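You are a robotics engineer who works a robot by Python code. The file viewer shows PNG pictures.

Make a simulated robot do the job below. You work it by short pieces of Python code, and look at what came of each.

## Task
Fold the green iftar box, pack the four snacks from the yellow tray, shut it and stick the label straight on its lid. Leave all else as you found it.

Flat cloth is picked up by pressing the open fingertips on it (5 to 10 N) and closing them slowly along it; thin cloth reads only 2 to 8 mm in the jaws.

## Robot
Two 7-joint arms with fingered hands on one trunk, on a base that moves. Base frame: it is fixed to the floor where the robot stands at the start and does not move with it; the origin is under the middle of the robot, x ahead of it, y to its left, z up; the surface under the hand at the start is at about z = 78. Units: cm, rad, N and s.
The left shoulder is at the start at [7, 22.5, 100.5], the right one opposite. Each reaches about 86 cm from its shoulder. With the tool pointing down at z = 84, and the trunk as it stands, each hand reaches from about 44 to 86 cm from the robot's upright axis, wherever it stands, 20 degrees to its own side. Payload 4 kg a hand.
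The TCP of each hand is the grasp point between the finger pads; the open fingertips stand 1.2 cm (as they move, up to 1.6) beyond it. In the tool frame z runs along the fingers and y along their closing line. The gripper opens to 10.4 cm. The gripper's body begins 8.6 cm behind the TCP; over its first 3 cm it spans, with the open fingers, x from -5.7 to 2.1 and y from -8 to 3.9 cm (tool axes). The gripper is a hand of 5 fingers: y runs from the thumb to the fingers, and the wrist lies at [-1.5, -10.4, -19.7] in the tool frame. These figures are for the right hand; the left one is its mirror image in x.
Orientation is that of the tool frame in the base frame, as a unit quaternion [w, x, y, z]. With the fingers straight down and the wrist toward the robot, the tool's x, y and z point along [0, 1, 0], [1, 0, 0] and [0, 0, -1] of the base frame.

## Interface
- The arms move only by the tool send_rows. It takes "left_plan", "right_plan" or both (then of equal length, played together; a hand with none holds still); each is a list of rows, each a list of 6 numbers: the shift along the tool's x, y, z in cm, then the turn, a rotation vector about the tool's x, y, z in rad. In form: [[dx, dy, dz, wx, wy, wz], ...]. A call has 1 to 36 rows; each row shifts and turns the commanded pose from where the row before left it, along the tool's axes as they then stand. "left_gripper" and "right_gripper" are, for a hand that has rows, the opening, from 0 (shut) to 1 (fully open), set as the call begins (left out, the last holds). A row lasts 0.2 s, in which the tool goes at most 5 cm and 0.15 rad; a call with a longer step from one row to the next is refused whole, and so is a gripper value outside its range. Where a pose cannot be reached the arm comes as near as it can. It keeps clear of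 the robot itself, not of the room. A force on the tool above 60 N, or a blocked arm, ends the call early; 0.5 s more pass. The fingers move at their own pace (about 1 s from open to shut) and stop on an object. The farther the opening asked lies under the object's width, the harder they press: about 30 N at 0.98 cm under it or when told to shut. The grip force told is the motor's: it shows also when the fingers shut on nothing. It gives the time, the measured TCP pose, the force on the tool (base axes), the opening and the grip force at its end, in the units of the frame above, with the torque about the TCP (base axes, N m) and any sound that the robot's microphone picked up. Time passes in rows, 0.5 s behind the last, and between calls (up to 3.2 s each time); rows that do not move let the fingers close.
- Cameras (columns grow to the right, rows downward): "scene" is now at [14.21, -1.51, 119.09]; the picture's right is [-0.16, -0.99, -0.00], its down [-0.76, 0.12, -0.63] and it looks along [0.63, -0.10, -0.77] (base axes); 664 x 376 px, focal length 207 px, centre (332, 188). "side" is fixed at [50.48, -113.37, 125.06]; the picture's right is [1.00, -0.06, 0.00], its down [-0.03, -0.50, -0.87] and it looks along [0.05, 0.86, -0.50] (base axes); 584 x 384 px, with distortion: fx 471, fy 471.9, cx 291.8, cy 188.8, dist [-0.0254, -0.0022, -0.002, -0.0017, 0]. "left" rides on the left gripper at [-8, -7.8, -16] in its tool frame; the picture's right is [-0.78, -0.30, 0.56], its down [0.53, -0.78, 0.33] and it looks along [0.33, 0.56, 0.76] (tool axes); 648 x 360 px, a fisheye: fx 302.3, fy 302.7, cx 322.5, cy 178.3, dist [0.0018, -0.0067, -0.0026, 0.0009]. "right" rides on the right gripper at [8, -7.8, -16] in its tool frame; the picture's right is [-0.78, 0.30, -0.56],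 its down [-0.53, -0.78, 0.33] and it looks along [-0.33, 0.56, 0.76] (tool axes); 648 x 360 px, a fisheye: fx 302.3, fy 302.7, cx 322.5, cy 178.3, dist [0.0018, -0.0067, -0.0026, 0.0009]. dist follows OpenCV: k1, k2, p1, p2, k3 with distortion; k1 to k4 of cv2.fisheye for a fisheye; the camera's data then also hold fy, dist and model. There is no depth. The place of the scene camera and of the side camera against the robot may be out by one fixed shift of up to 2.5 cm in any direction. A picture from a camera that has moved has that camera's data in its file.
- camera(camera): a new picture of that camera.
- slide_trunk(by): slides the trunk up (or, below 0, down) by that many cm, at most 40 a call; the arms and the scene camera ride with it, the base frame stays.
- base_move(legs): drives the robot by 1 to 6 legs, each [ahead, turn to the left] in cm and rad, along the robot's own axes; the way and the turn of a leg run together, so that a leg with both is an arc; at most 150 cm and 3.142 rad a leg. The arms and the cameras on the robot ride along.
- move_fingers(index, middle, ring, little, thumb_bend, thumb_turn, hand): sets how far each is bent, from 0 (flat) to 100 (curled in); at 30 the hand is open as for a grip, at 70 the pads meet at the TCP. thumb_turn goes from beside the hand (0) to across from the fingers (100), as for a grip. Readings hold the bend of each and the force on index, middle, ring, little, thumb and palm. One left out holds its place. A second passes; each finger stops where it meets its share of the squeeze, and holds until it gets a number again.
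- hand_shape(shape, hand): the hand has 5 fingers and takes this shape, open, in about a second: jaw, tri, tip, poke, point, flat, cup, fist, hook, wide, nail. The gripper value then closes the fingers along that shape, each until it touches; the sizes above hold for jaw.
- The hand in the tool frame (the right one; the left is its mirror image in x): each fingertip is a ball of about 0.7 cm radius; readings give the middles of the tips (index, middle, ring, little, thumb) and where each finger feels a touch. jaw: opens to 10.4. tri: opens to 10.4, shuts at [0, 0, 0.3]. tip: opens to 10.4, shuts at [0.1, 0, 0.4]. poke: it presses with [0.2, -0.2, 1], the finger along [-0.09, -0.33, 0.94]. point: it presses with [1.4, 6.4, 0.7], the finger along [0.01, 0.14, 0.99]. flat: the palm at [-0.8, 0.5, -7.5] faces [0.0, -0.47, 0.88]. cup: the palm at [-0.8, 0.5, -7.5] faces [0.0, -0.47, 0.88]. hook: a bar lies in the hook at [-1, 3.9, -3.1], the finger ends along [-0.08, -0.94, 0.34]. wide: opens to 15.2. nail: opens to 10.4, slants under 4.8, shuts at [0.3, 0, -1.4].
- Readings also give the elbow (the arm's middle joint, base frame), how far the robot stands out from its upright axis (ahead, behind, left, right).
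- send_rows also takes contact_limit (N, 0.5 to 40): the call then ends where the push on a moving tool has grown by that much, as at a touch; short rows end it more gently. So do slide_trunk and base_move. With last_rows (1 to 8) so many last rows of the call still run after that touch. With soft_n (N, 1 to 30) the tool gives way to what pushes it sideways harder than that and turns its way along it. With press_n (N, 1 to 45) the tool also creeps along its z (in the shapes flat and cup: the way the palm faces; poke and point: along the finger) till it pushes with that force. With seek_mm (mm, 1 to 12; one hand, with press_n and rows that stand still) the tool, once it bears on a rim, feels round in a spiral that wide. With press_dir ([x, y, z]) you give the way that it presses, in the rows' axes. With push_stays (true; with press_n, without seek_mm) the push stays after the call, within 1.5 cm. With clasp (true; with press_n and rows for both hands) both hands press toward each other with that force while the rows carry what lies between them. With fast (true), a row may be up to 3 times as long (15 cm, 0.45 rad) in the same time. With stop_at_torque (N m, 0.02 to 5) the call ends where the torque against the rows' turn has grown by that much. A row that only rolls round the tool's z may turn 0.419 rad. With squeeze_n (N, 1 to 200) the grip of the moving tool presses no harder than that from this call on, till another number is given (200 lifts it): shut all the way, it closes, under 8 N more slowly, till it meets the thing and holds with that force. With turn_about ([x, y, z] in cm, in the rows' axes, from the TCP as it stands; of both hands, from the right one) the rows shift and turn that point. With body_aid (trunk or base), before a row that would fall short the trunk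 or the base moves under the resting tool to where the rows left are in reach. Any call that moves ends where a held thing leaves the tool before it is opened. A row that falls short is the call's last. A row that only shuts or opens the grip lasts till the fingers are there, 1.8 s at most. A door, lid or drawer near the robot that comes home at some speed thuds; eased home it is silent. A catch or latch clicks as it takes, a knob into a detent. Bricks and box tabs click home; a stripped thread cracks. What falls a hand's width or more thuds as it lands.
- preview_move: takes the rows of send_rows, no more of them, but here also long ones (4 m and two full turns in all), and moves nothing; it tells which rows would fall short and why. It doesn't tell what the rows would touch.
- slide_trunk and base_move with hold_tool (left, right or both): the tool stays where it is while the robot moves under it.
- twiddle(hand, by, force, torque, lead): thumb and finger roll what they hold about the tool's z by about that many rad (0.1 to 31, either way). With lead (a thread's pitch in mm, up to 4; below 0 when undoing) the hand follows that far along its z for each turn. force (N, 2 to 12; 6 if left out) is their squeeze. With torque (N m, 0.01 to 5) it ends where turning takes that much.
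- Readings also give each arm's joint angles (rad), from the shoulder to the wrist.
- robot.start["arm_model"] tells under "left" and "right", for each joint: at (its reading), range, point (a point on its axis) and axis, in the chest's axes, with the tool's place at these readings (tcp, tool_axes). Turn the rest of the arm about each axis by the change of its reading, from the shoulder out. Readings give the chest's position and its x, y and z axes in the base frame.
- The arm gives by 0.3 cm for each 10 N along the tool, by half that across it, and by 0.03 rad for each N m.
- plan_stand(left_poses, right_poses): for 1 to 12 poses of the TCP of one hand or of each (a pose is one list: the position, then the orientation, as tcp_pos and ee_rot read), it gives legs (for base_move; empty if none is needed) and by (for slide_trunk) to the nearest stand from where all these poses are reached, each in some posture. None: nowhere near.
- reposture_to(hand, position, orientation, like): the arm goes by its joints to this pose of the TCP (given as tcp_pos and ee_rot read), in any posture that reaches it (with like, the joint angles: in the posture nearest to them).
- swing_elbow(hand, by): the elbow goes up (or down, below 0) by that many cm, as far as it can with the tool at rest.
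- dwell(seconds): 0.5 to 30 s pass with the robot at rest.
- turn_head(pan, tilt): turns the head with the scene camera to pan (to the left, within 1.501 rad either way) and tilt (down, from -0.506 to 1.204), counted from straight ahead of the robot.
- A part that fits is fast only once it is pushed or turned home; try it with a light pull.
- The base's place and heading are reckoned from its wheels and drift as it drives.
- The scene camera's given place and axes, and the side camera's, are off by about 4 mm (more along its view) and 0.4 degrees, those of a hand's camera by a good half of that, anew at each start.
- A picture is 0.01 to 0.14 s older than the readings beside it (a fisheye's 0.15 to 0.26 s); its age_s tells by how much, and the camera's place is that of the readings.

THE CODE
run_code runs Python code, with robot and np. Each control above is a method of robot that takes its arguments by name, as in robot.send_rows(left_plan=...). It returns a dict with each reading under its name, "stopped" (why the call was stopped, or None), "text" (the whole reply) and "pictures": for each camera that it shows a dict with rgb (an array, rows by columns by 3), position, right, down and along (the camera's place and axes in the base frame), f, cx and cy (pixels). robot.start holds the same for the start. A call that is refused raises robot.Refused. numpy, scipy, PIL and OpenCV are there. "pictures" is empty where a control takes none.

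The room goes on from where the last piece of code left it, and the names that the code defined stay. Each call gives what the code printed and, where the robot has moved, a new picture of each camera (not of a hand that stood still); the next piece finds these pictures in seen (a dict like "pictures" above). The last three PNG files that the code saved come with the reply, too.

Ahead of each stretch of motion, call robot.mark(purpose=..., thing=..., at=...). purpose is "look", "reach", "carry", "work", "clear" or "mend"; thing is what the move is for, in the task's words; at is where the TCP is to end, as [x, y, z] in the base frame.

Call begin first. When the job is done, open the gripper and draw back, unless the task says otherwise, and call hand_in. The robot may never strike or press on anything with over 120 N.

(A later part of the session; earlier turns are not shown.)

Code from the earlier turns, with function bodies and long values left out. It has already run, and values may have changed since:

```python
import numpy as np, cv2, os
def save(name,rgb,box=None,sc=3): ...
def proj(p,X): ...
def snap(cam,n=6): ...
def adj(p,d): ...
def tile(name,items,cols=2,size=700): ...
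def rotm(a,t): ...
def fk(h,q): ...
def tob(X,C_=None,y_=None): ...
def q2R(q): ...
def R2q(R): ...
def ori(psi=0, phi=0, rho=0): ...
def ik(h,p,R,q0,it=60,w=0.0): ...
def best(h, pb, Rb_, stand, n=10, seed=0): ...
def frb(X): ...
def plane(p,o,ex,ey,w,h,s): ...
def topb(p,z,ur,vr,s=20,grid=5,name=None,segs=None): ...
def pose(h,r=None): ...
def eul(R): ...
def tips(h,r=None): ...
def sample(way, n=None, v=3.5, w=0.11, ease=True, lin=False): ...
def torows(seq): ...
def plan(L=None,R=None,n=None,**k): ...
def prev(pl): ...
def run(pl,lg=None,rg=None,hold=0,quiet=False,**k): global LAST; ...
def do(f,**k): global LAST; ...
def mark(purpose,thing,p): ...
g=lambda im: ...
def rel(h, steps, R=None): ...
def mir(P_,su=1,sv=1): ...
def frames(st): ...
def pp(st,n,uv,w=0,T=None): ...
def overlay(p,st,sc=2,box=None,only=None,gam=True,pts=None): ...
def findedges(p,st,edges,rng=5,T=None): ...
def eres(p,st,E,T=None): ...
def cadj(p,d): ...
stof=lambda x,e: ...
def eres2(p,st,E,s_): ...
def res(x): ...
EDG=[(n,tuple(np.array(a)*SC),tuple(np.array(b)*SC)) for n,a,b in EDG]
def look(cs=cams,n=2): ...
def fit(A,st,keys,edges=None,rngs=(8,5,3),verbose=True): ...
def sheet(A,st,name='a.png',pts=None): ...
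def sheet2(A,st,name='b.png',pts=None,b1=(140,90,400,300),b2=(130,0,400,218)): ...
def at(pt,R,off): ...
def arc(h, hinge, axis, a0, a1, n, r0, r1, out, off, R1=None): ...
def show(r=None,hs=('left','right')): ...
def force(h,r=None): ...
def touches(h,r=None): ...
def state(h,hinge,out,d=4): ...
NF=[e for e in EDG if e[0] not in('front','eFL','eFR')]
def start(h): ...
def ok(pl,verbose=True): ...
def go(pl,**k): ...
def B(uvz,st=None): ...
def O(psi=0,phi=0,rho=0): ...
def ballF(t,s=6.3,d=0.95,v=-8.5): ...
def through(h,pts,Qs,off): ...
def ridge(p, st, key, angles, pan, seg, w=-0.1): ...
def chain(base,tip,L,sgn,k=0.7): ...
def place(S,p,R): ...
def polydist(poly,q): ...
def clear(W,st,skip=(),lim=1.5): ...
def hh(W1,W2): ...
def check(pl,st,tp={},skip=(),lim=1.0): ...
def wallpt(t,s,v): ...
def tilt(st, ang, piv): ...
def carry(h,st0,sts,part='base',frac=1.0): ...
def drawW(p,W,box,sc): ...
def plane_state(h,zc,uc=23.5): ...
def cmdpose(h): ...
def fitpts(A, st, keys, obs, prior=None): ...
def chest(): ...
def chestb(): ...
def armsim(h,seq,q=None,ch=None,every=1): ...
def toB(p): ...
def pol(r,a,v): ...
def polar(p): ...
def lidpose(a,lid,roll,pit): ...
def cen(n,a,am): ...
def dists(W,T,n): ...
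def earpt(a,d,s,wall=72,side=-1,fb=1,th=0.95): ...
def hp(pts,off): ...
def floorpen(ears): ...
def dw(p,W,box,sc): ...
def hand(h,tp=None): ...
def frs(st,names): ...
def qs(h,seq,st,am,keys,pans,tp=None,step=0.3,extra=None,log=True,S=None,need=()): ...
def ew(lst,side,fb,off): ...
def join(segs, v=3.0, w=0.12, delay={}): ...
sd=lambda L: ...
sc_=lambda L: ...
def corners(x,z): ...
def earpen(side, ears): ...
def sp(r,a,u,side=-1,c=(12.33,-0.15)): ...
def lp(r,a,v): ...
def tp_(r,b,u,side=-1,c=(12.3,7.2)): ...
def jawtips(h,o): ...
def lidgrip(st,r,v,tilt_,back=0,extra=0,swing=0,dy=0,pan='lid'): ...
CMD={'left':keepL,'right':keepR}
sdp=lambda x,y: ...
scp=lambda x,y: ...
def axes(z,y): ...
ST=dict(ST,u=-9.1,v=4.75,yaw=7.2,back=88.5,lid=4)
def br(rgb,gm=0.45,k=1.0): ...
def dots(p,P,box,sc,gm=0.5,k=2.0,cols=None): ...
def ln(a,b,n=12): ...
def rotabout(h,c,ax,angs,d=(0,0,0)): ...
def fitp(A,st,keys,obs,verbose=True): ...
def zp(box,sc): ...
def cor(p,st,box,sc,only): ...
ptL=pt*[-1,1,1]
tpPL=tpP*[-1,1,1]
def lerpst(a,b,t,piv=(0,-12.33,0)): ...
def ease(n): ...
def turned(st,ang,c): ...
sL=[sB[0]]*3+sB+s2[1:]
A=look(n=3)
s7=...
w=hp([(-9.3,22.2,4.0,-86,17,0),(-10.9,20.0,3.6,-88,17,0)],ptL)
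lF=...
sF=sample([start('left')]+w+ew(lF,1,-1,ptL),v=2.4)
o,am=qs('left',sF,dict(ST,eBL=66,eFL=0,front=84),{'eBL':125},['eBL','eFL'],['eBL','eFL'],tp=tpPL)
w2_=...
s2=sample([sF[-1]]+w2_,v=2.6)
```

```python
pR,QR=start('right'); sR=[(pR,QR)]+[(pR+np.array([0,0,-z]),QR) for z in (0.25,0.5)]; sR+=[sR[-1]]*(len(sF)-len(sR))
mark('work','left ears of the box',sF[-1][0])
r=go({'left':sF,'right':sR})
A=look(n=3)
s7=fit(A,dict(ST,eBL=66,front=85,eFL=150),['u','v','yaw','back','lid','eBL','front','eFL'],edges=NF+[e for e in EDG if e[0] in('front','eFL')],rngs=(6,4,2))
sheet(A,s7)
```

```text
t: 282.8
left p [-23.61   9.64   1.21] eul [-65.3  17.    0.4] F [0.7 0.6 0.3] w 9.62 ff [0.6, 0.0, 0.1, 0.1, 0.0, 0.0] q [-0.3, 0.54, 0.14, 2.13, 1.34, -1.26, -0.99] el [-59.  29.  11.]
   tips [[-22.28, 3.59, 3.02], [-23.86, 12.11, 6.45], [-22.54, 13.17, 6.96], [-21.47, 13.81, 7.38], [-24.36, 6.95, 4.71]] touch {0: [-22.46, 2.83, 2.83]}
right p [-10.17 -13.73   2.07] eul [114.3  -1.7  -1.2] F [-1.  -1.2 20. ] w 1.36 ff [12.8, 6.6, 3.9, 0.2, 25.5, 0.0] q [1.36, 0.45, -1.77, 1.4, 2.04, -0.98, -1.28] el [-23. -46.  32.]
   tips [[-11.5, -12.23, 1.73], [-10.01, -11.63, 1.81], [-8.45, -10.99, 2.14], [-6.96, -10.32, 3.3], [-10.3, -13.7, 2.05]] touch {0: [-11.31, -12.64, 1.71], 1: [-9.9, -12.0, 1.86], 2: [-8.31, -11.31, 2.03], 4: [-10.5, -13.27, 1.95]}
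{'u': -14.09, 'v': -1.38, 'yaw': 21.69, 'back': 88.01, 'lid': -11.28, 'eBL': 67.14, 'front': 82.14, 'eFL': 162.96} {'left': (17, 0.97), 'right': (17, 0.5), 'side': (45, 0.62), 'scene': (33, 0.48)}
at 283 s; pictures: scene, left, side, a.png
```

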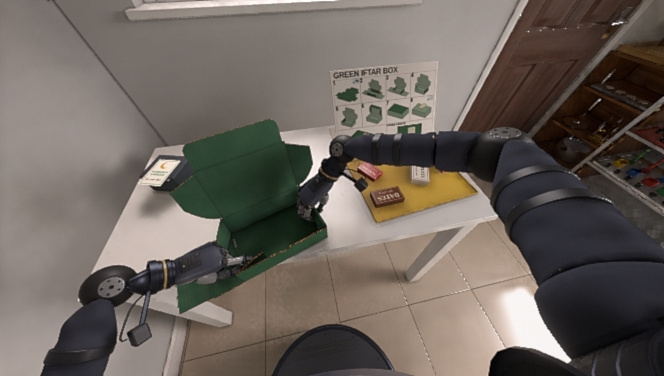

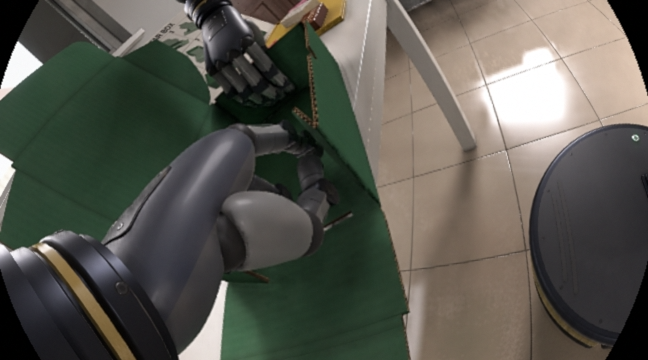

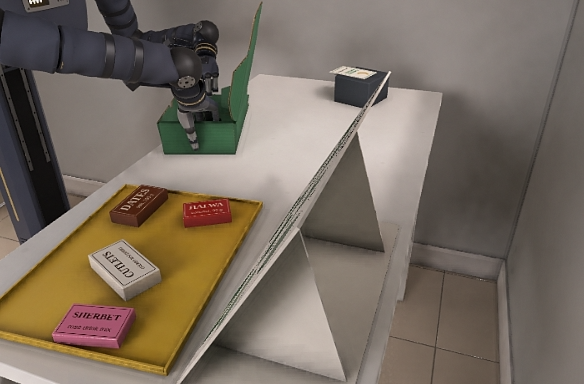

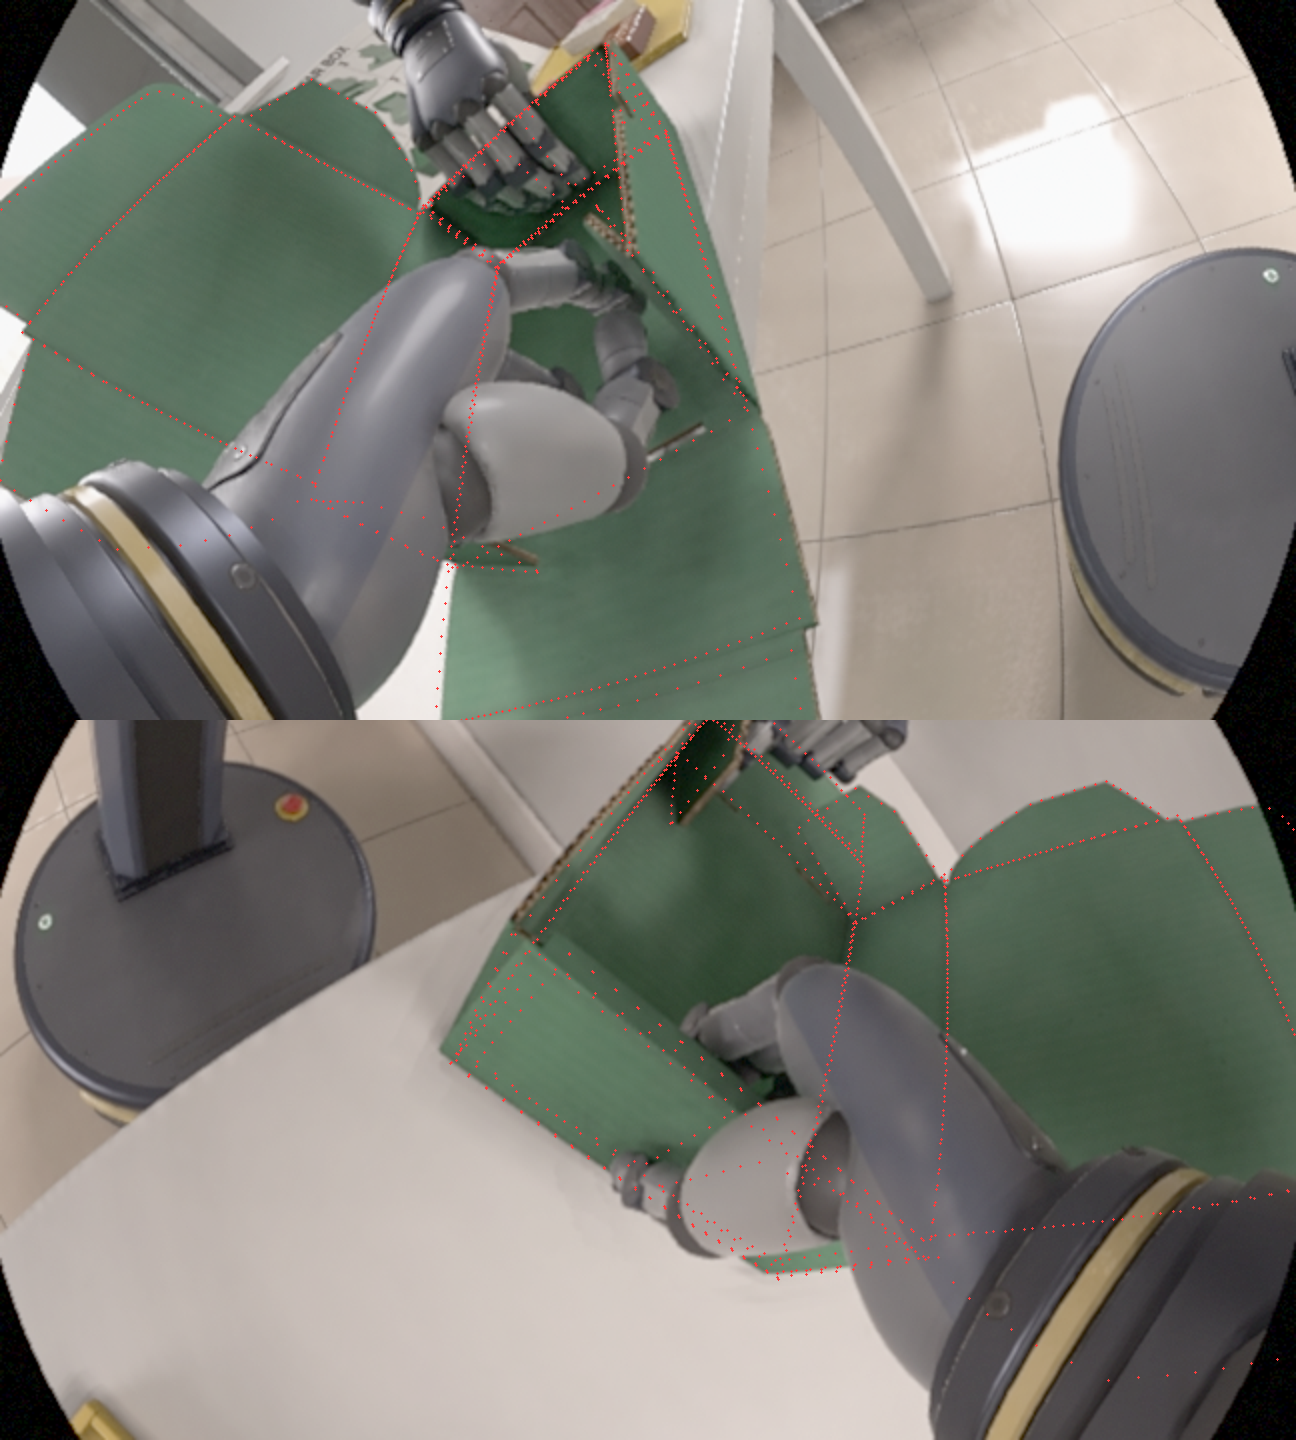

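```python
ST.update(u=-14.1,v=-1.4,yaw=21.9,back=87,lid=-10,front=82)
w2_=ew([(120,5.3,3.3,84,1.1,(-85,17,0)),(80,6.0,3.6,84,1.7,(-82,17,0))],1,-1,ptL)+ew([(62,5.6,3.4,87,1.5,(-78,17,0)),(90,5.0,3.3,87,0.95,(-76,17,0)),(120,5.0,3.3,87,0.95,(-70,17,0)),(158,5.0,3.1,87,0.95,(-60,17,0))],1,1,ptL)
s2=sample([start('left')]+w2_,v=2.6)
o2,am2=qs('left',s2,dict(ST,eBL=66,eFL=158),{'eBL':125,'eFL':158},['eBL','eFL'],['eBL','eFL'],tp=tpPL)
mark('work','left ears of the box',s2[-1][0])
r=go({'left':s2})
A=look(n=3)
s7=fit(A,dict(ST,eBL=150,eFL=78),['u','v','yaw','back','lid','eBL','front','eFL'],edges=NF+[e for e in EDG if e[0] in('front','eFL')],rngs=(6,4,2))
sheet(A,s7)
```

```text
1 {'eBL': 66, 'eFL': 140} [('eFL', 'index', (-11.0, 17.3))] {}
2 {'eBL': 66, 'eFL': 119} [('eFL', 'index', (-11.1, 17.5))] {}
3 {'eBL': 66, 'eFL': 95} [('eFL', 'index', (-11.3, 17.6))] {}
4 {'eBL': 66, 'eFL': 84} [] {}
5 {'eBL': 66, 'eFL': 84} [] {}
6 {'eBL': 66, 'eFL': 84} [] {}
7 {'eBL': 72, 'eFL': 84} [('eBL', 'index', (11.3, 17.2))] {}
8 {'eBL': 103, 'eFL': 84} [('eBL', 'index', (11.3, 17.0))] {}
9 {'eBL': 126, 'eFL': 84} [('eBL', 'index', (11.3, 17.1))] {}
10 {'eBL': 143, 'eFL': 84} [('eBL', 'index', (11.2, 17.1))] {}
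11 {'eBL': 158, 'eFL': 84} [('eBL', 'index', (11.1, 17.1))] {}
t: 285.4
left p [-16.03  12.6    1.22] eul [-38.   17.3   0.5] F [-2.5 -0.8  1.1] w 9.62 ff [0.0, 0.0, 0.0, 0.0, 3.4, 0.0] q [-0.23, 0.41, 0.16, 2.11, 0.98, -1.09, -0.63] el [-58.  25.   9.]
   tips [[-12.16, 7.77, 3.05], [-17.4, 14.69, 6.45], [-16.73, 16.24, 6.96], [-16.07, 17.29, 7.38], [-15.48, 9.89, 4.8]] touch {4: [-15.08, 10.08, 4.7]}
{'u': -13.8, 'v': -1.48, 'yaw': 15.37, 'back': 78.29, 'lid': 0.46, 'eBL': 107.26, 'front': 91.4, 'eFL': 87.04} {'left': (7, 0.89), 'right': (15, 0.24), 'side': (24, 0.75), 'scene': (18, 0.53)}
at 285 s; pictures: scene, left, side, a.png
```

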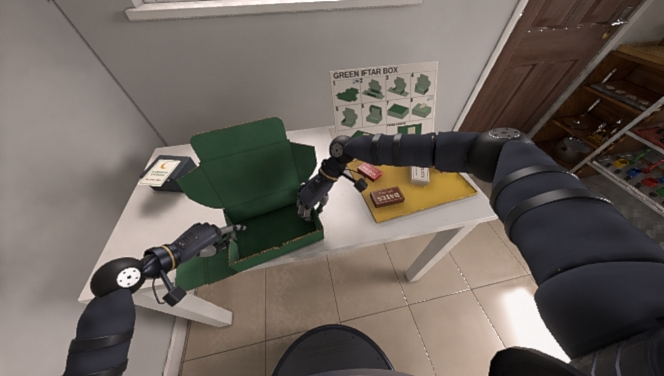

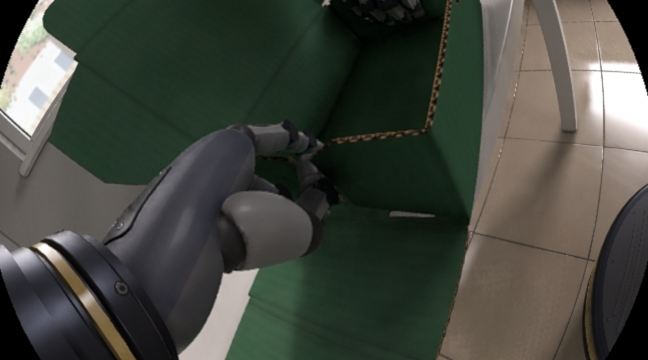

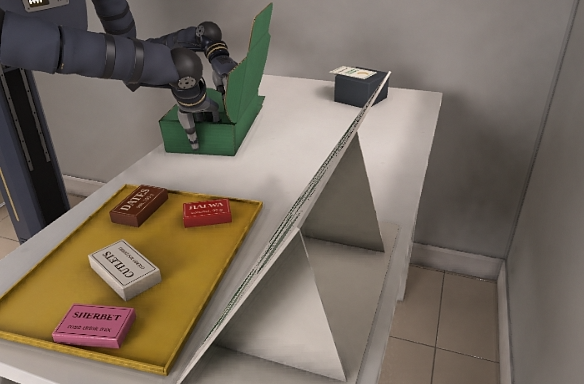

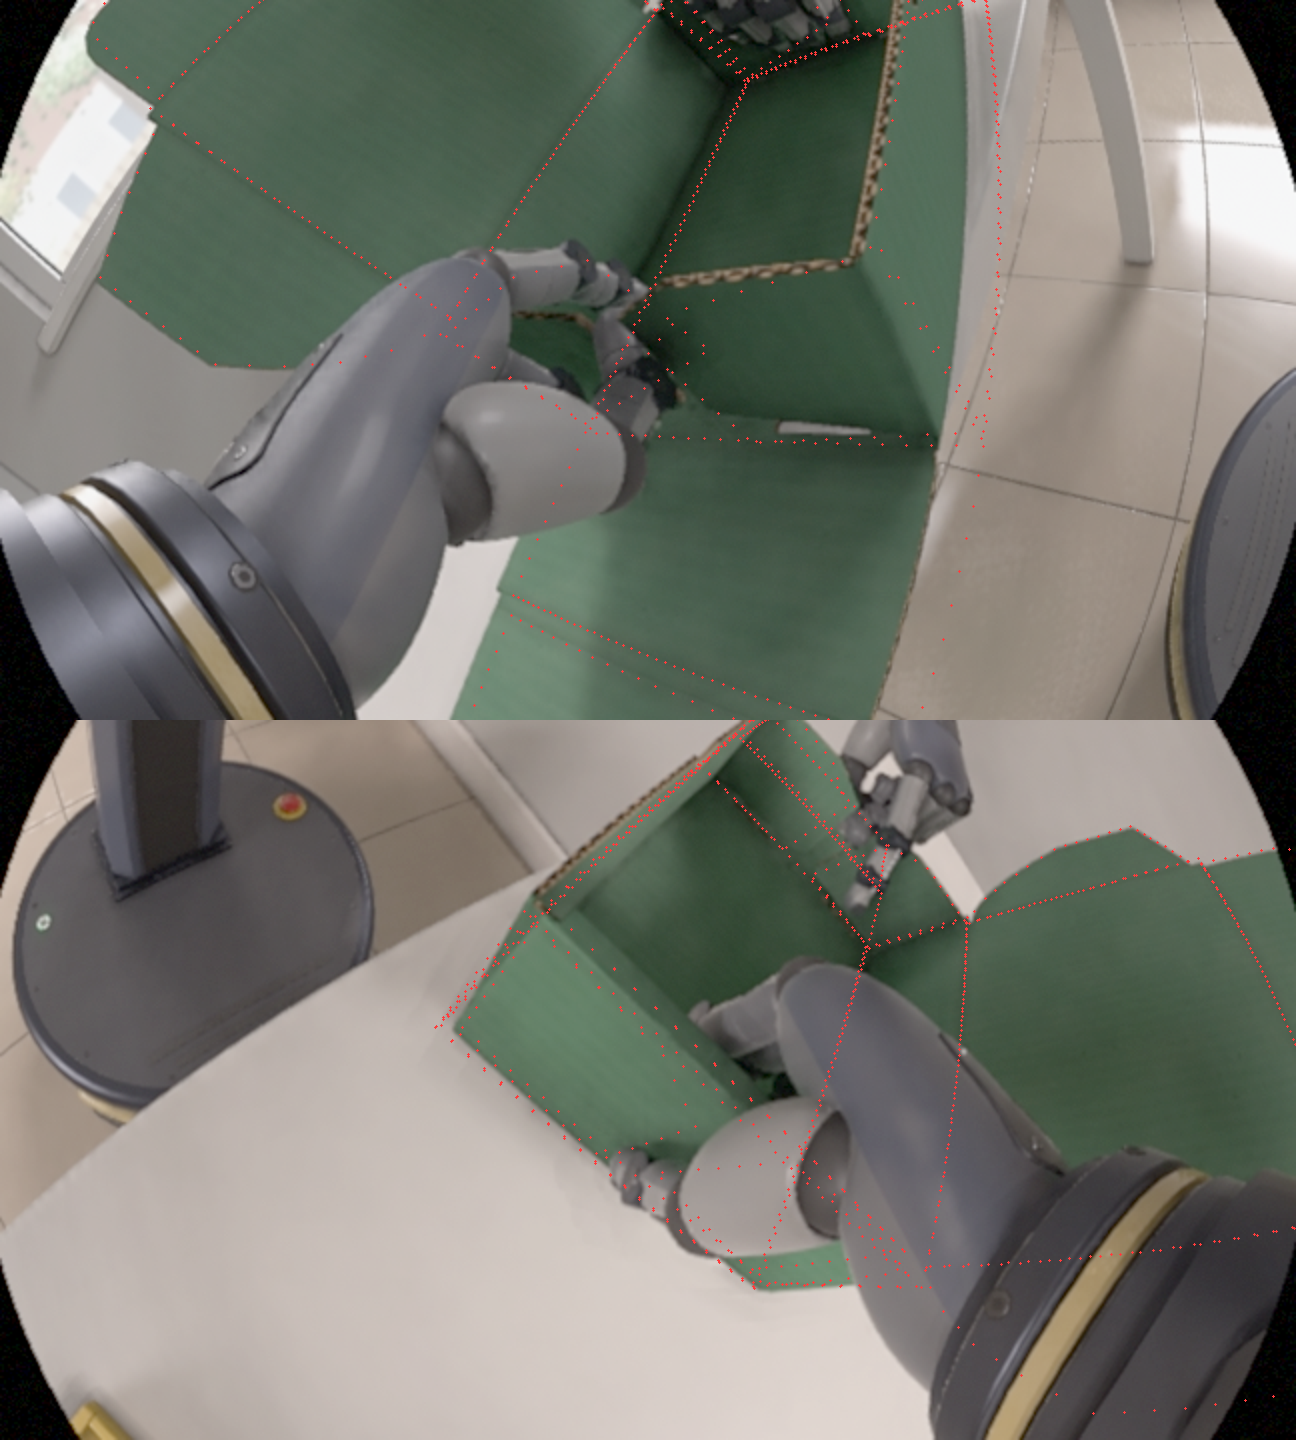

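```python
a=zp((0,0),2)
obs=[('left','front',(-15.24,12.08,-.11),a(856,262)),('left','base',(-7.96,12.33),a(938,440)),('left','outL',(7.96,19.66),a(498,590)),('left','base',(-4.17,11.7),a(824,428)),('left','base',(7.85,-11.45),a(730,85)),('left','flL',(27.7,17.54),a(100,278)),('left','flL',(21.94,17.56),a(214,366)),('left','eFL',(-14.66,16.98,-.11),a(700,278)),('left','eBL',(14.66,16.98,-.11),a(583,318)),
('right','outR',(-7.96,-12.33,-.22),a(453,308)),('right','outR',(7.96,-12.33,-.22),a(760,568)),('right','flL',(27.7,17.54),a(1131,106)),('right','back',(15.27,12.08),a(968,198))]
s7=fitp(A,dict(ST,yaw=14,u=-12.5,eBL=90,eFL=95),['u','v','yaw','back','lid','front','eFL','eBL'],obs)
sheet(A,s7); sheet2(A,s7,b1=(160,150,340,300),b2=(140,30,300,170))
ST.update(s7); show(hs=['right']); print([toB(t).round(1).tolist() for t in tips('left')],{i:toB(t).round(1).tolist() for i,t in touches('left').items()})
save('c.png',br(A['scene']['rgb'],0.5,1.6),(195,205,275,290),11)
```

```text
{'u': -13.0, 'v': -1.11, 'yaw': 14.28, 'back': 98.15, 'lid': -24.18, 'front': 85.48, 'eFL': 98.1, 'eBL': 101.75} res [[0.1, 1.0], [2.2, 8.4], [0.3, -1.0], [0.7, 1.9], [4.2, 2.6], [2.1, 0.0], [2.7, -1.0], [-13.2, -0.7], [-9.5, -0.4], [0.0, 5.3], [1.1, 6.0], [-1.4, -0.4], [-5.9, -8.9]]
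t: 285.4
right p [-10.07 -13.66   1.93] eul [114.   -1.6  -1.1] F [ 1.2  0.2 17.6] w 1.37 ff [14.7, 5.8, 1.7, 0.0, 23.0, 0.0] q [1.36, 0.44, -1.77, 1.4, 2.04, -0.97, -1.28] el [-22. -46.  32.]
   tips [[-11.42, -11.94, 1.61], [-9.9, -11.56, 1.67], [-8.36, -11.03, 1.95], [-6.83, -10.27, 3.15], [-10.23, -13.65, 1.89]] touch {0: [-11.32, -12.38, 1.47], 1: [-9.69, -11.93, 1.74], 2: [-8.2, -11.62, 1.94], 4: [-10.47, -13.05, 1.97]}
[[3.0, 8.4, 3.0], [-0.4, 16.4, 6.4], [0.7, 17.7, 7.0], [1.6, 18.6, 7.4], [0.3, 11.3, 4.8]] {4: [0.7, 11.4, 4.7]}
at 285 s; pictures: a.png, b.png, c.png
```

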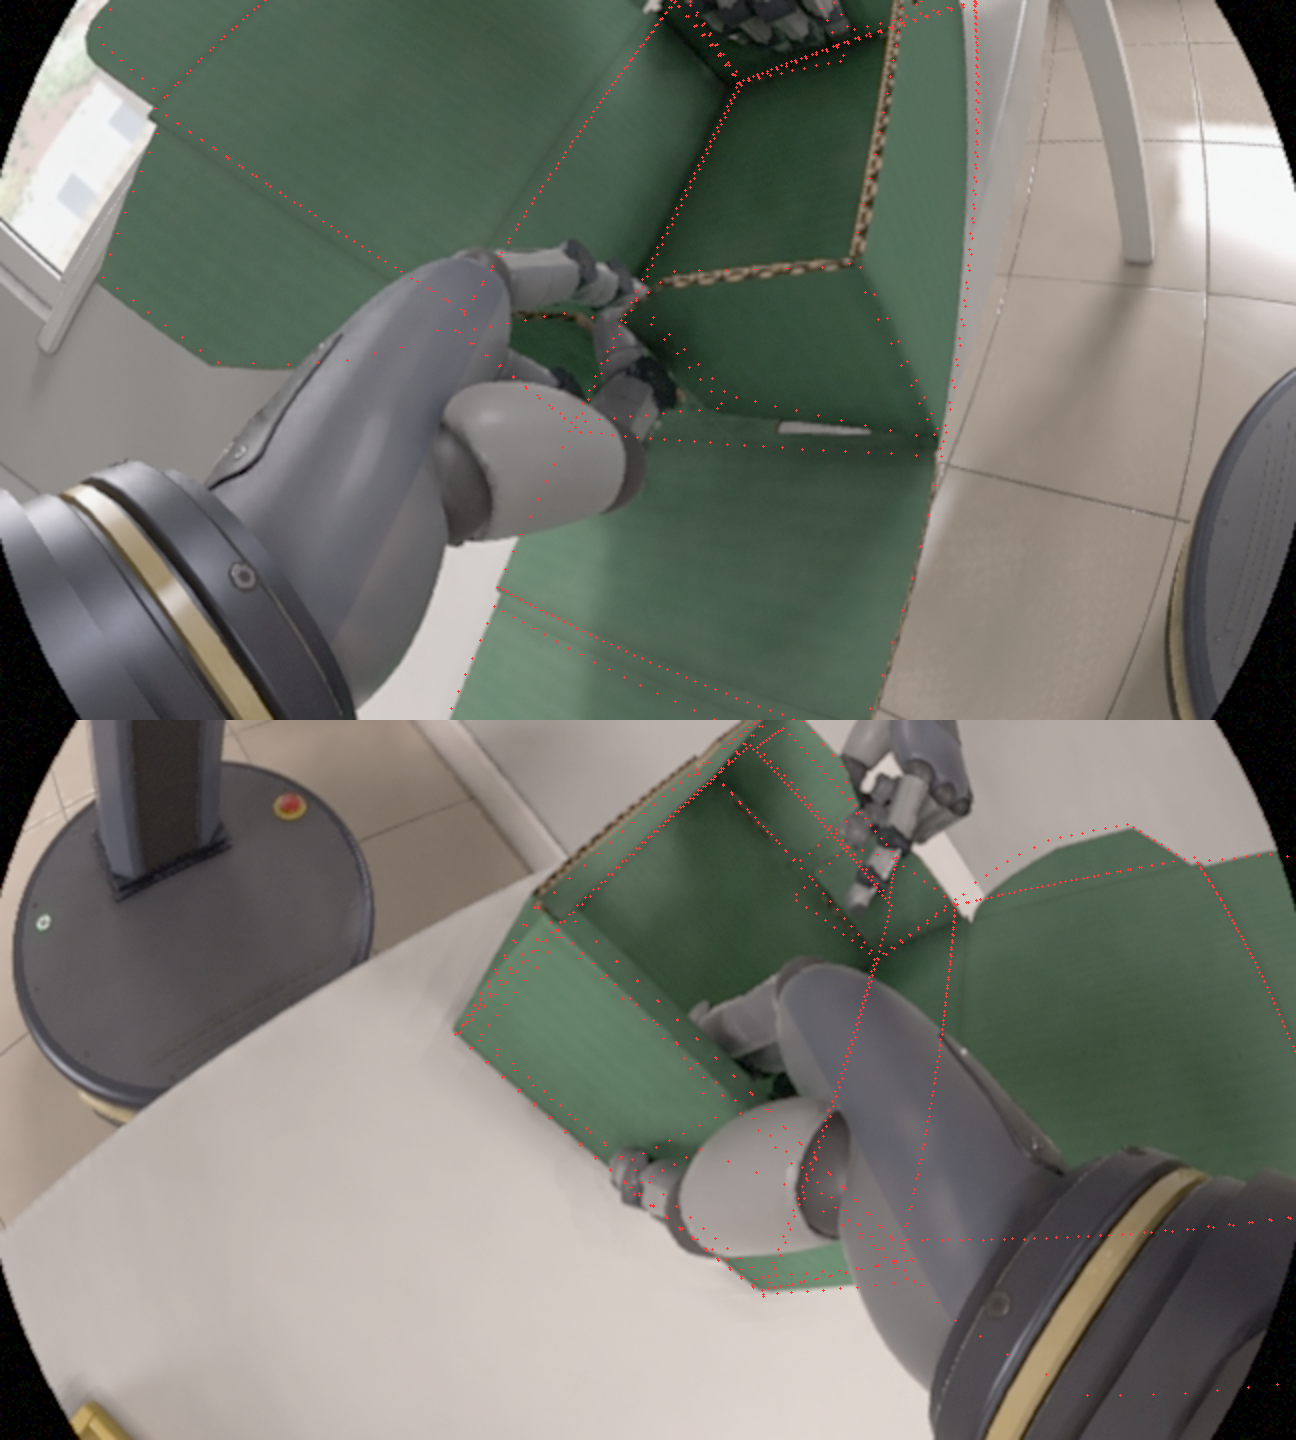

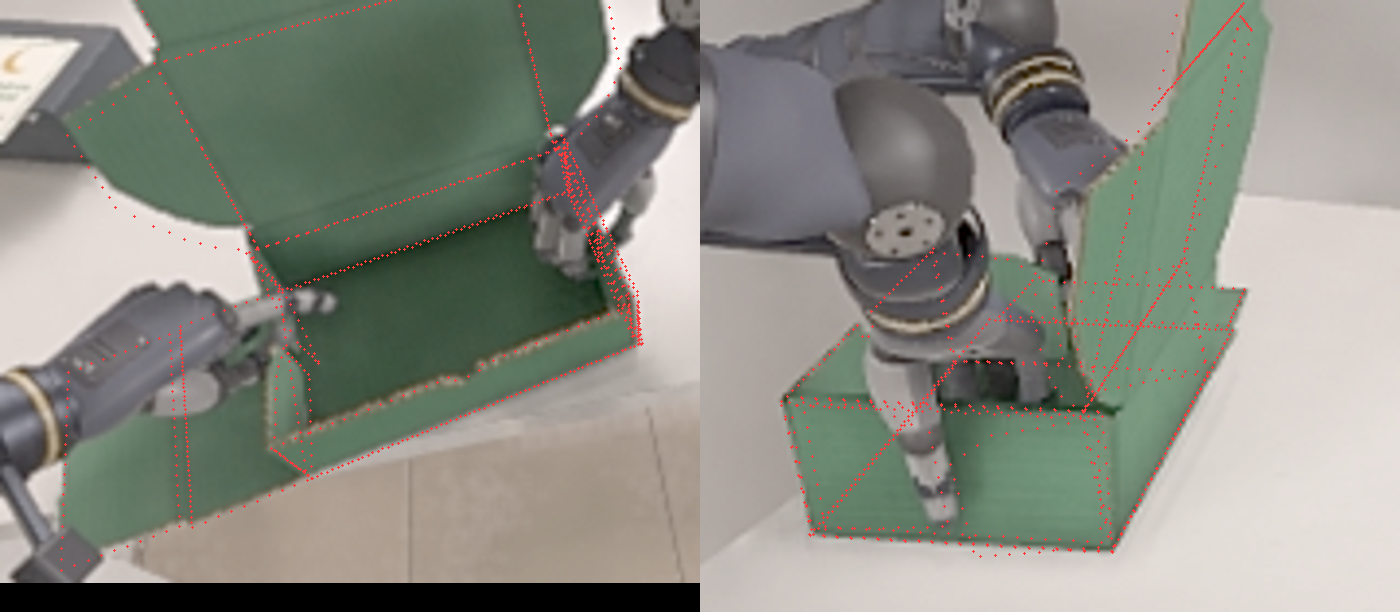

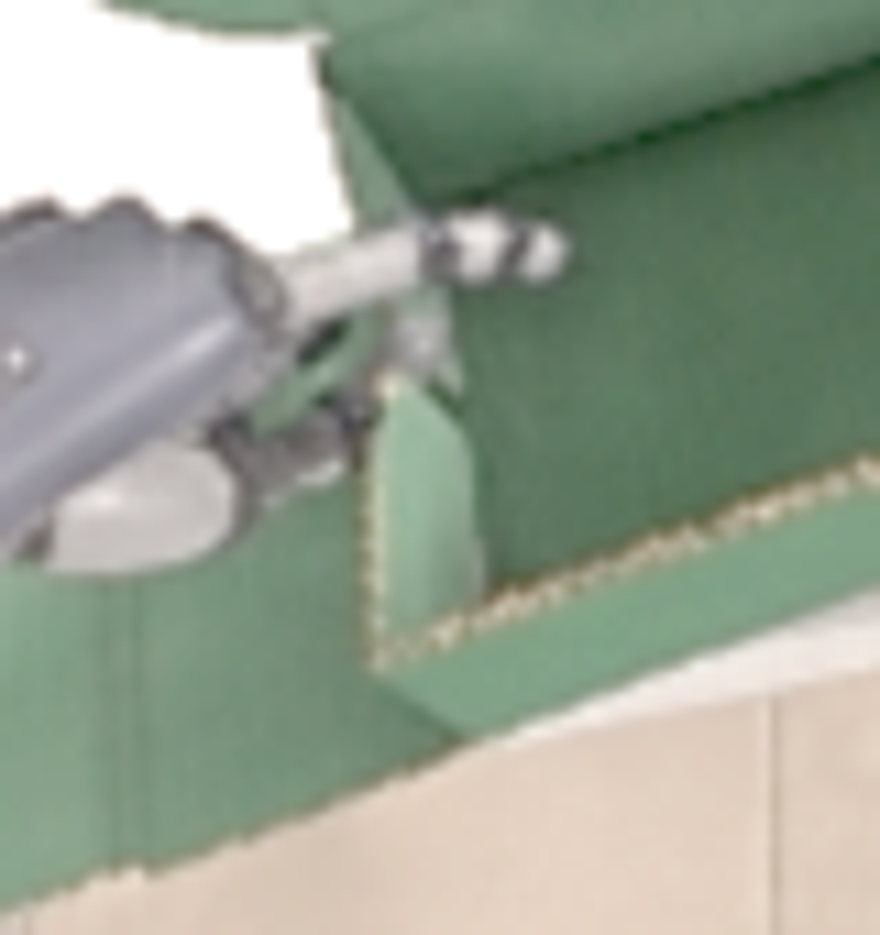

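```python
ST.update(u=-12.9,v=-1.2,yaw=14.3,back=87,lid=-10,front=86,eBL=97,eFL=96)
pL,QL=start('left'); Rb=rotm([0,0,1],np.radians(ST['yaw']))
w=[(pL+Rb@np.array(d),QL) for d in [(-0.5,0.6,1.3),(-0.8,1.8,4.6),(-0.6,4.5,5.6)]]+hp([(3.0,17.5,8.3,-62,17,0)],ptL)
pl=plan(L=w,v=2.0)
check(pl,ST,tp={'left':tpPL},lim=0.8)
mark('mend','left ears of the box',pl['left'][-1][0])
r=go(pl); show(hs=['right'])
A=look(n=3)
s7=fit(A,dict(ST,eBL=70,eFL=88),['u','v','yaw','back','lid','eBL','front','eFL'],edges=NF+[e for e in EDG if e[0] in('front','eFL')],rngs=(6,4,2))
sheet(A,s7); save('c.png',br(A['scene']['rgb'],0.5,1.6),(195,205,275,290),11)
```

```text
1 {'l': {'eFL': (-0.1, 'thumb'), 'eBL': (-0.0, 'index')}} 
2 {'l': {'eFL': (0.7, 'thumb'), 'eBL': (0.4, 'index')}} 
t: 287.3
left p [-17.5   21.93   6.22] eul [-47.7  17.    0.3] F [-0.4 -0.1 -0.1] w 9.62 ff [0.0, 0.0, 0.1, 0.1, 0.0, 0.0] q [-0.22, 0.64, 0.4, 2.0, 1.42, -1.29, -0.85] el [-56.  32.  13.]
   tips [[-14.49, 16.51, 8.03], [-18.47, 24.22, 11.45], [-17.54, 25.63, 11.96], [-16.71, 26.56, 12.38], [-17.39, 19.02, 9.71]] touch {}
t: 287.3
right p [-10.07 -13.66   1.91] eul [114.   -1.6  -1.1] F [ 0.7 -0.6 17. ] w 1.37 ff [14.7, 6.0, 1.8, 0.0, 22.9, 0.0] q [1.36, 0.45, -1.77, 1.4, 2.04, -0.97, -1.28] el [-22. -46.  32.]
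   tips [[-11.42, -11.94, 1.59], [-9.9, -11.56, 1.65], [-8.33, -11.01, 2.02], [-6.83, -10.27, 3.13], [-10.23, -13.65, 1.87]] touch {0: [-11.3, -12.31, 1.5], 1: [-9.77, -11.92, 1.68], 2: [-8.15, -11.59, 1.91], 4: [-10.47, -13.05, 1.88]}
{'u': -12.58, 'v': -0.69, 'yaw': 14.69, 'back': 87.31, 'lid': -9.66, 'eBL': 70.86, 'front': 79.72, 'eFL': 95.71} {'left': (29, 0.78), 'right': (20, 0.51), 'side': (34, 0.28), 'scene': (35, 0.69)}
at 287 s; pictures: scene, left, side, a.png, c.png
```

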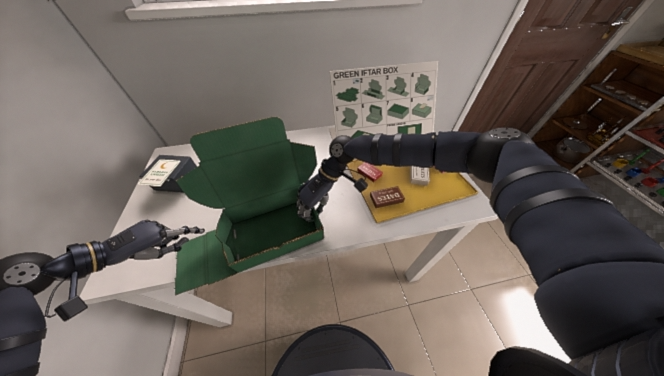

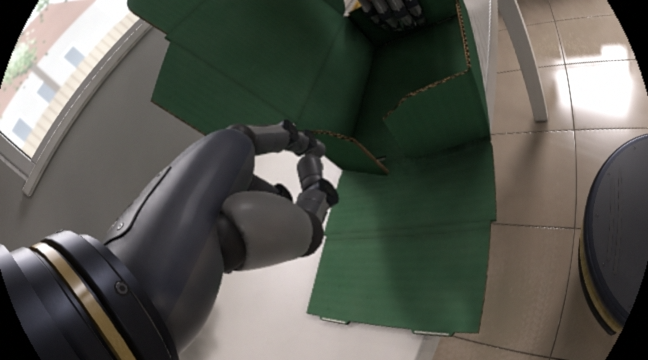

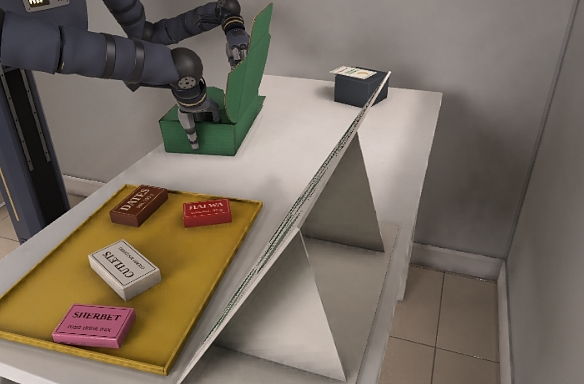

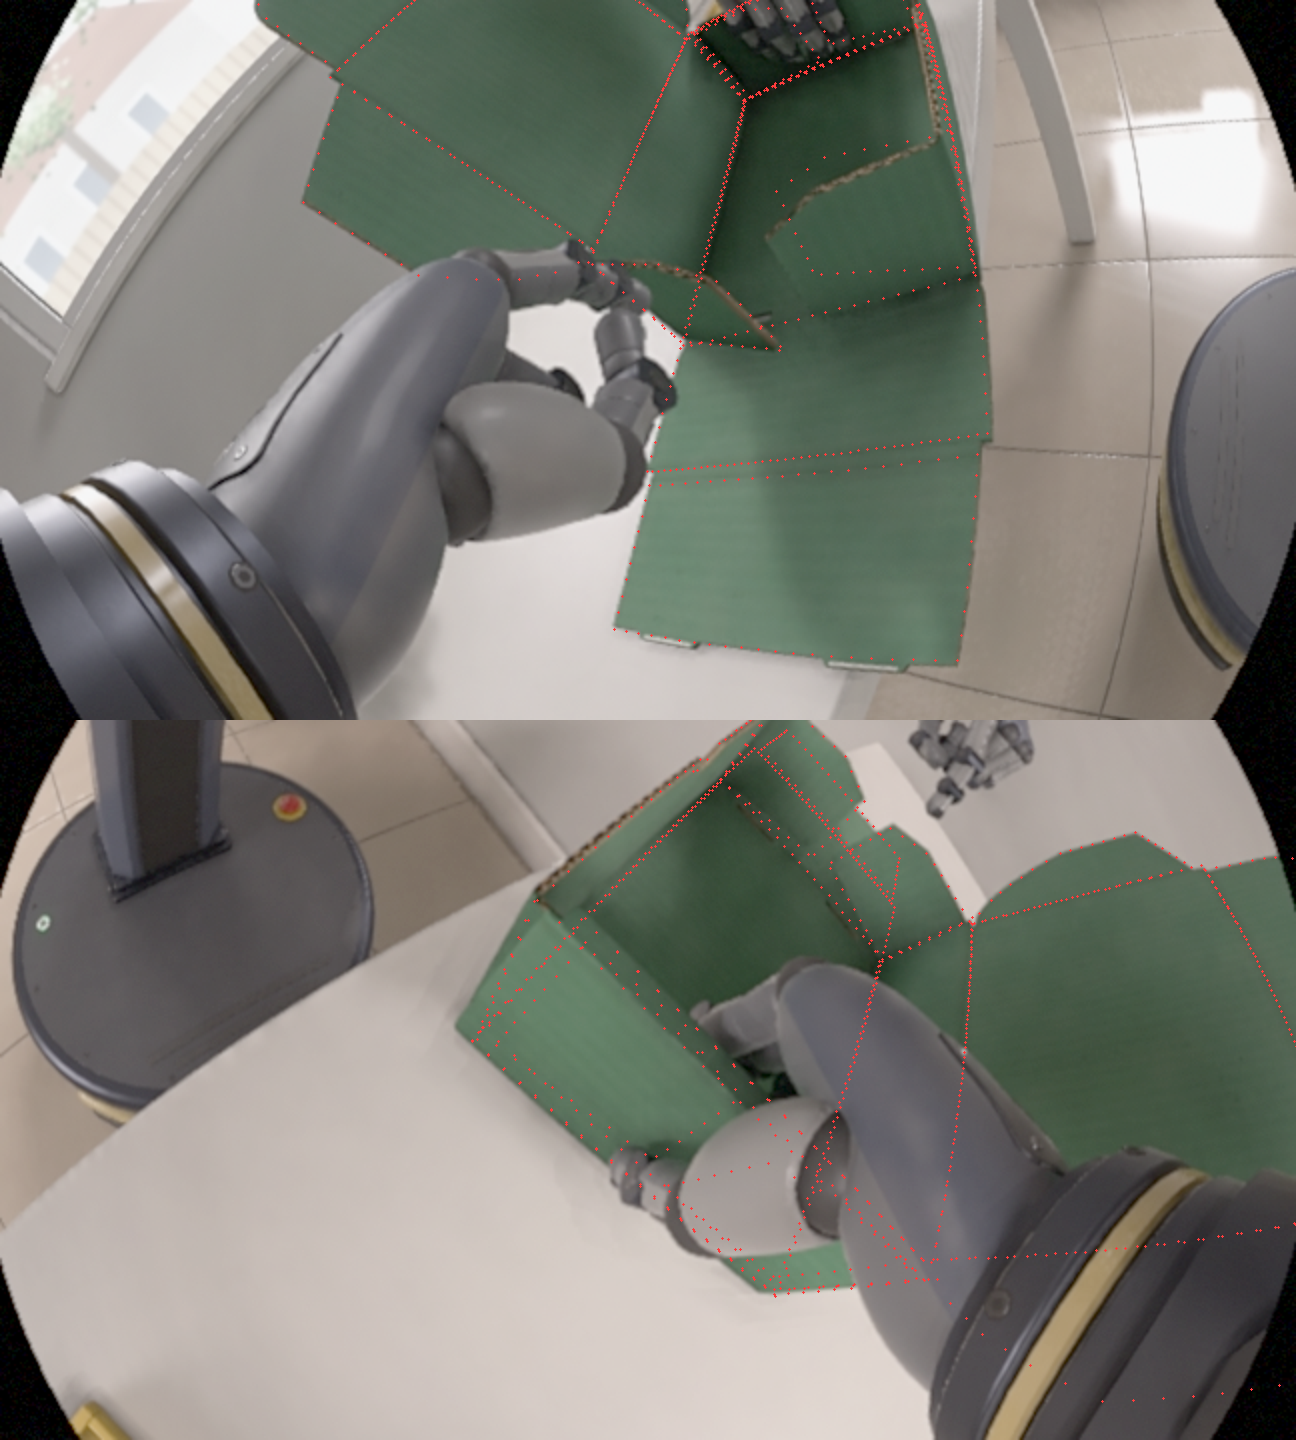

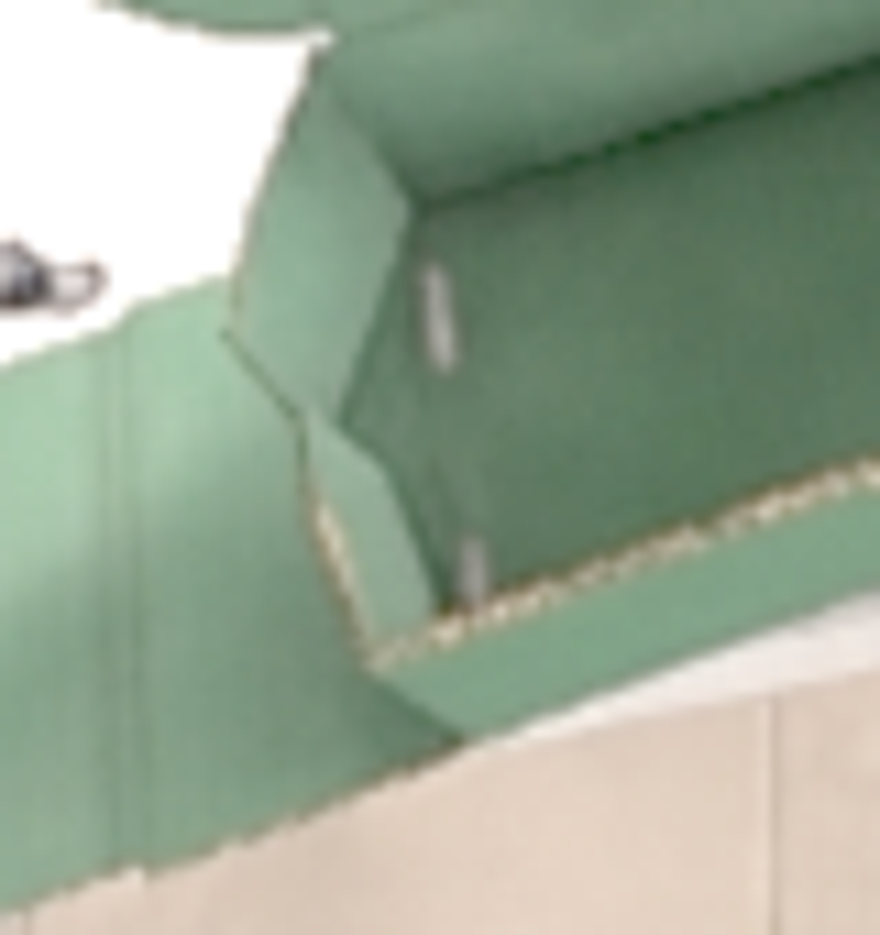

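```python
ST.update(u=-12.75,v=-0.9,yaw=14.5,back=87,lid=-9.6,front=82,eBL=68,eFL=82)
jR=jawtips('right',1); midR=np.array([-1.1,5.9,0.4])
pR,QR=pose('right'); c0=start('right')
hov=hp([(1.3,-4.2,1.1,94,-10,0)],midR)[0]
sR=[c0,(pR+[0,0,0.15],QR),(pR+[0,0,0.5],QR)]+sample([(pR+[0,0,0.5],QR),hov],n=4)[1:]
pl={'right':sR}; prev(pl)
check(pl,ST,tp={'right':jR},lim=1.5)
print(toB(hov[0]),[toB(hov[0]+hov[1]@t).round(1).tolist() for t in jR])
```

```text
6 rows; every row is in reach
right fingertips at the last pose, as now bent (base frame): [[35.7, -14.6, 80.3], [37.2, -14.9, 80.4], [38.9, -15.3, 80.8], [40.5, -15.2, 81.8], [35.8, -16.4, 80.9]]
1 {'r': {'base': (0.8, 'middle'), 'table': (1.1, 'middle')}} 
2 {'r': {'base': (1.2, 'middle'), 'table': (1.4, 'middle')}} 
3 {'r': {'base': (1.0, 'middle'), 'table': (1.3, 'middle')}} 
4 {'r': {'base': (0.8, 'middle'), 'table': (1.1, 'middle')}} 
5 {'r': {'base': (0.6, 'middle'), 'outR': (0.7, 'thumb'), 'topR': (0.7, 'thumb'), 'inR': (1.3, 'thumb'), 'table': (0.8, 'middle')}} 
6 {'r': {'base': (0.4, 'middle'), 'eBR': (1.1, 'thumb'), 'outR': (0.2, 'thumb'), 'topR': (0.2, 'thumb'), 'inR': (0.7, 'thumb'), 'table': (0.7, 'middle')}} 
[  0.60314494 -10.00365403   2.51844735] [[-0.4, -4.3, 1.2], [1.3, -4.2, 1.1], [3.0, -3.9, 1.5], [4.5, -3.8, 3.4], [1.0, -15.9, 3.4]]
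at 287 s; pictures: scene, side
```

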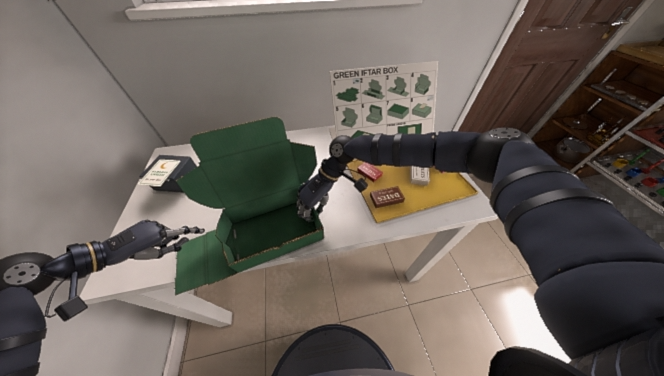

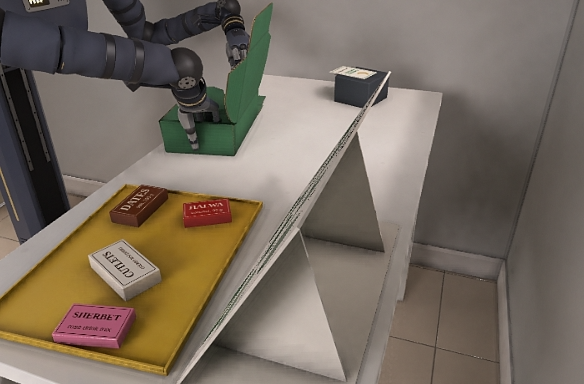

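```python
hov=hp([(1.3,-5.0,0.95,94,-10,0)],midR)[0]
sR=[c0,(pR+[0,0,0.15],QR),(pR+[0,0,0.4],QR),(pR+[0,0,0.5],QR)]+sample([(pR+[0,0,0.5],QR),hov],n=3)[1:]
pl={'right':sR}
check(pl,ST,tp={'right':jR},lim=1.0,skip=('base','table'))
mark('reach','floor of the box',hov[0])
r=go(pl,rg=1.0)
CMD['right']=pose('right')
Sa=dict(ST); cg=tips('right')[1]*[1,1,0]
Sb=turned(Sa,5,cg); Sb['u']-=3.8; Sb['v']+=0.0
sts=[Sa]*3+[lerpst(Sa,Sb,t,piv=(1.3,-5,0)) for t in ease(4)[1:]]
pl=carry('right',Sa,sts)
def down(h): return (start(h)[1].T@np.array([0,0,-1.])).round(3).tolist()
print(toB(tips('right')[1]),ok(pl))
```

```text
6 {'r': {'outR': (0.7, 'thumb'), 'topR': (0.7, 'thumb')}} 
t: 289.0
right p [ -9.48 -11.04   2.5 ] eul [108.1 -10.6  -0.3] F [-0.3 -0.8  0.5] w 9.86 ff [0.0, 0.1, 0.0, 0.1, 0.0, 0.1] q [1.45, 0.33, -1.86, 1.41, 1.91, -0.93, -0.98] el [-21. -43.  34.]
   tips [[-11.77, -5.78, 1.1], [-10.16, -5.36, 1.02], [-8.77, -4.68, 1.48], [-7.27, -4.04, 3.29], [-7.72, -16.57, 3.33]] touch {}
[ 1.38776992 -4.96824031  1.02470979] True
at 289 s; pictures: scene, right, side
```

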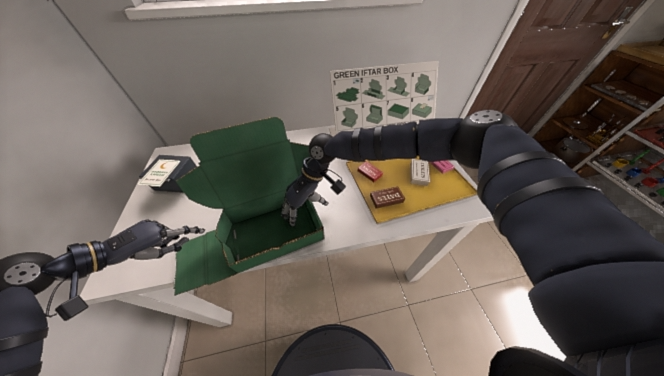

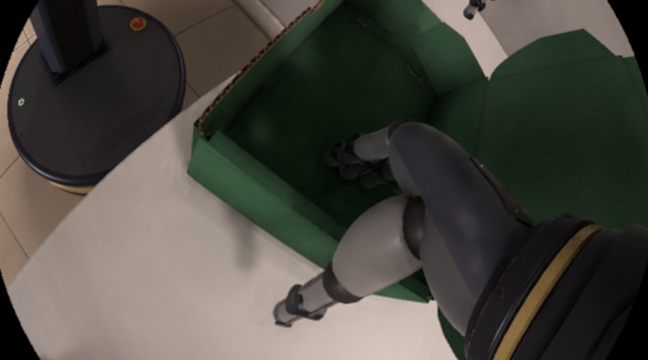

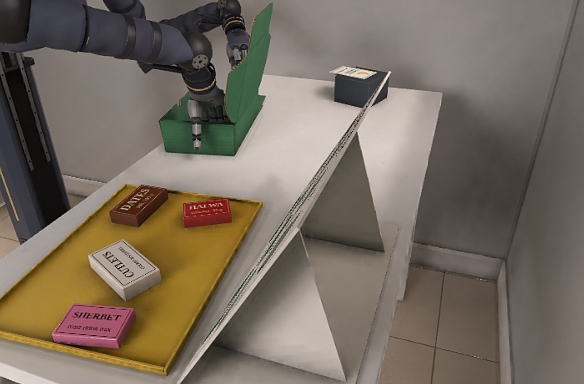

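```python
print(clear(place(hand('left',tpPL),*pose('left')),Sb,lim=2.5))
mark('work','green box',pl['right'][-1][0])
r=run(pl,press_n=13,press_dir=down('right'),push_stays=True)
A=look(n=3)
s7=fit(A,Sb,['u','v','yaw','back','lid','eBL','front'],edges=NF+[e for e in EDG if e[0] in('front',)],rngs=(7,4,2))
sheet(A,s7); sheet2(A,s7,b1=(140,110,370,320),b2=(120,0,330,200))
```

```text
{'flL': (0.8, 'index')}
t: 290.9
right p [-12.48 -11.03   1.97] eul [112.8  -8.9  -1.1] F [ 2.8  0.1 12. ] w 9.91 ff [0.0, 12.7, 0.0, 0.0, 0.0, 0.1] q [1.43, 0.37, -1.86, 1.52, 1.87, -0.9, -1.0] el [-21. -44.  33.]
   tips [[-15.19, -5.94, 0.72], [-13.67, -5.05, 0.7], [-12.29, -4.61, 1.15], [-10.86, -3.91, 2.99], [-10.28, -16.43, 2.63]] touch {1: [-14.2, -5.13, -0.08]}
{'u': -16.76, 'v': -1.25, 'yaw': 14.95, 'back': 73.95, 'lid': 6.94, 'eBL': 67.51, 'front': 92.0} {'left': (1, 0.51), 'right': (5, 1.21), 'side': (35, 0.63), 'scene': (21, 0.57)}
at 291 s; pictures: scene, right, side, a.png, b.png
```

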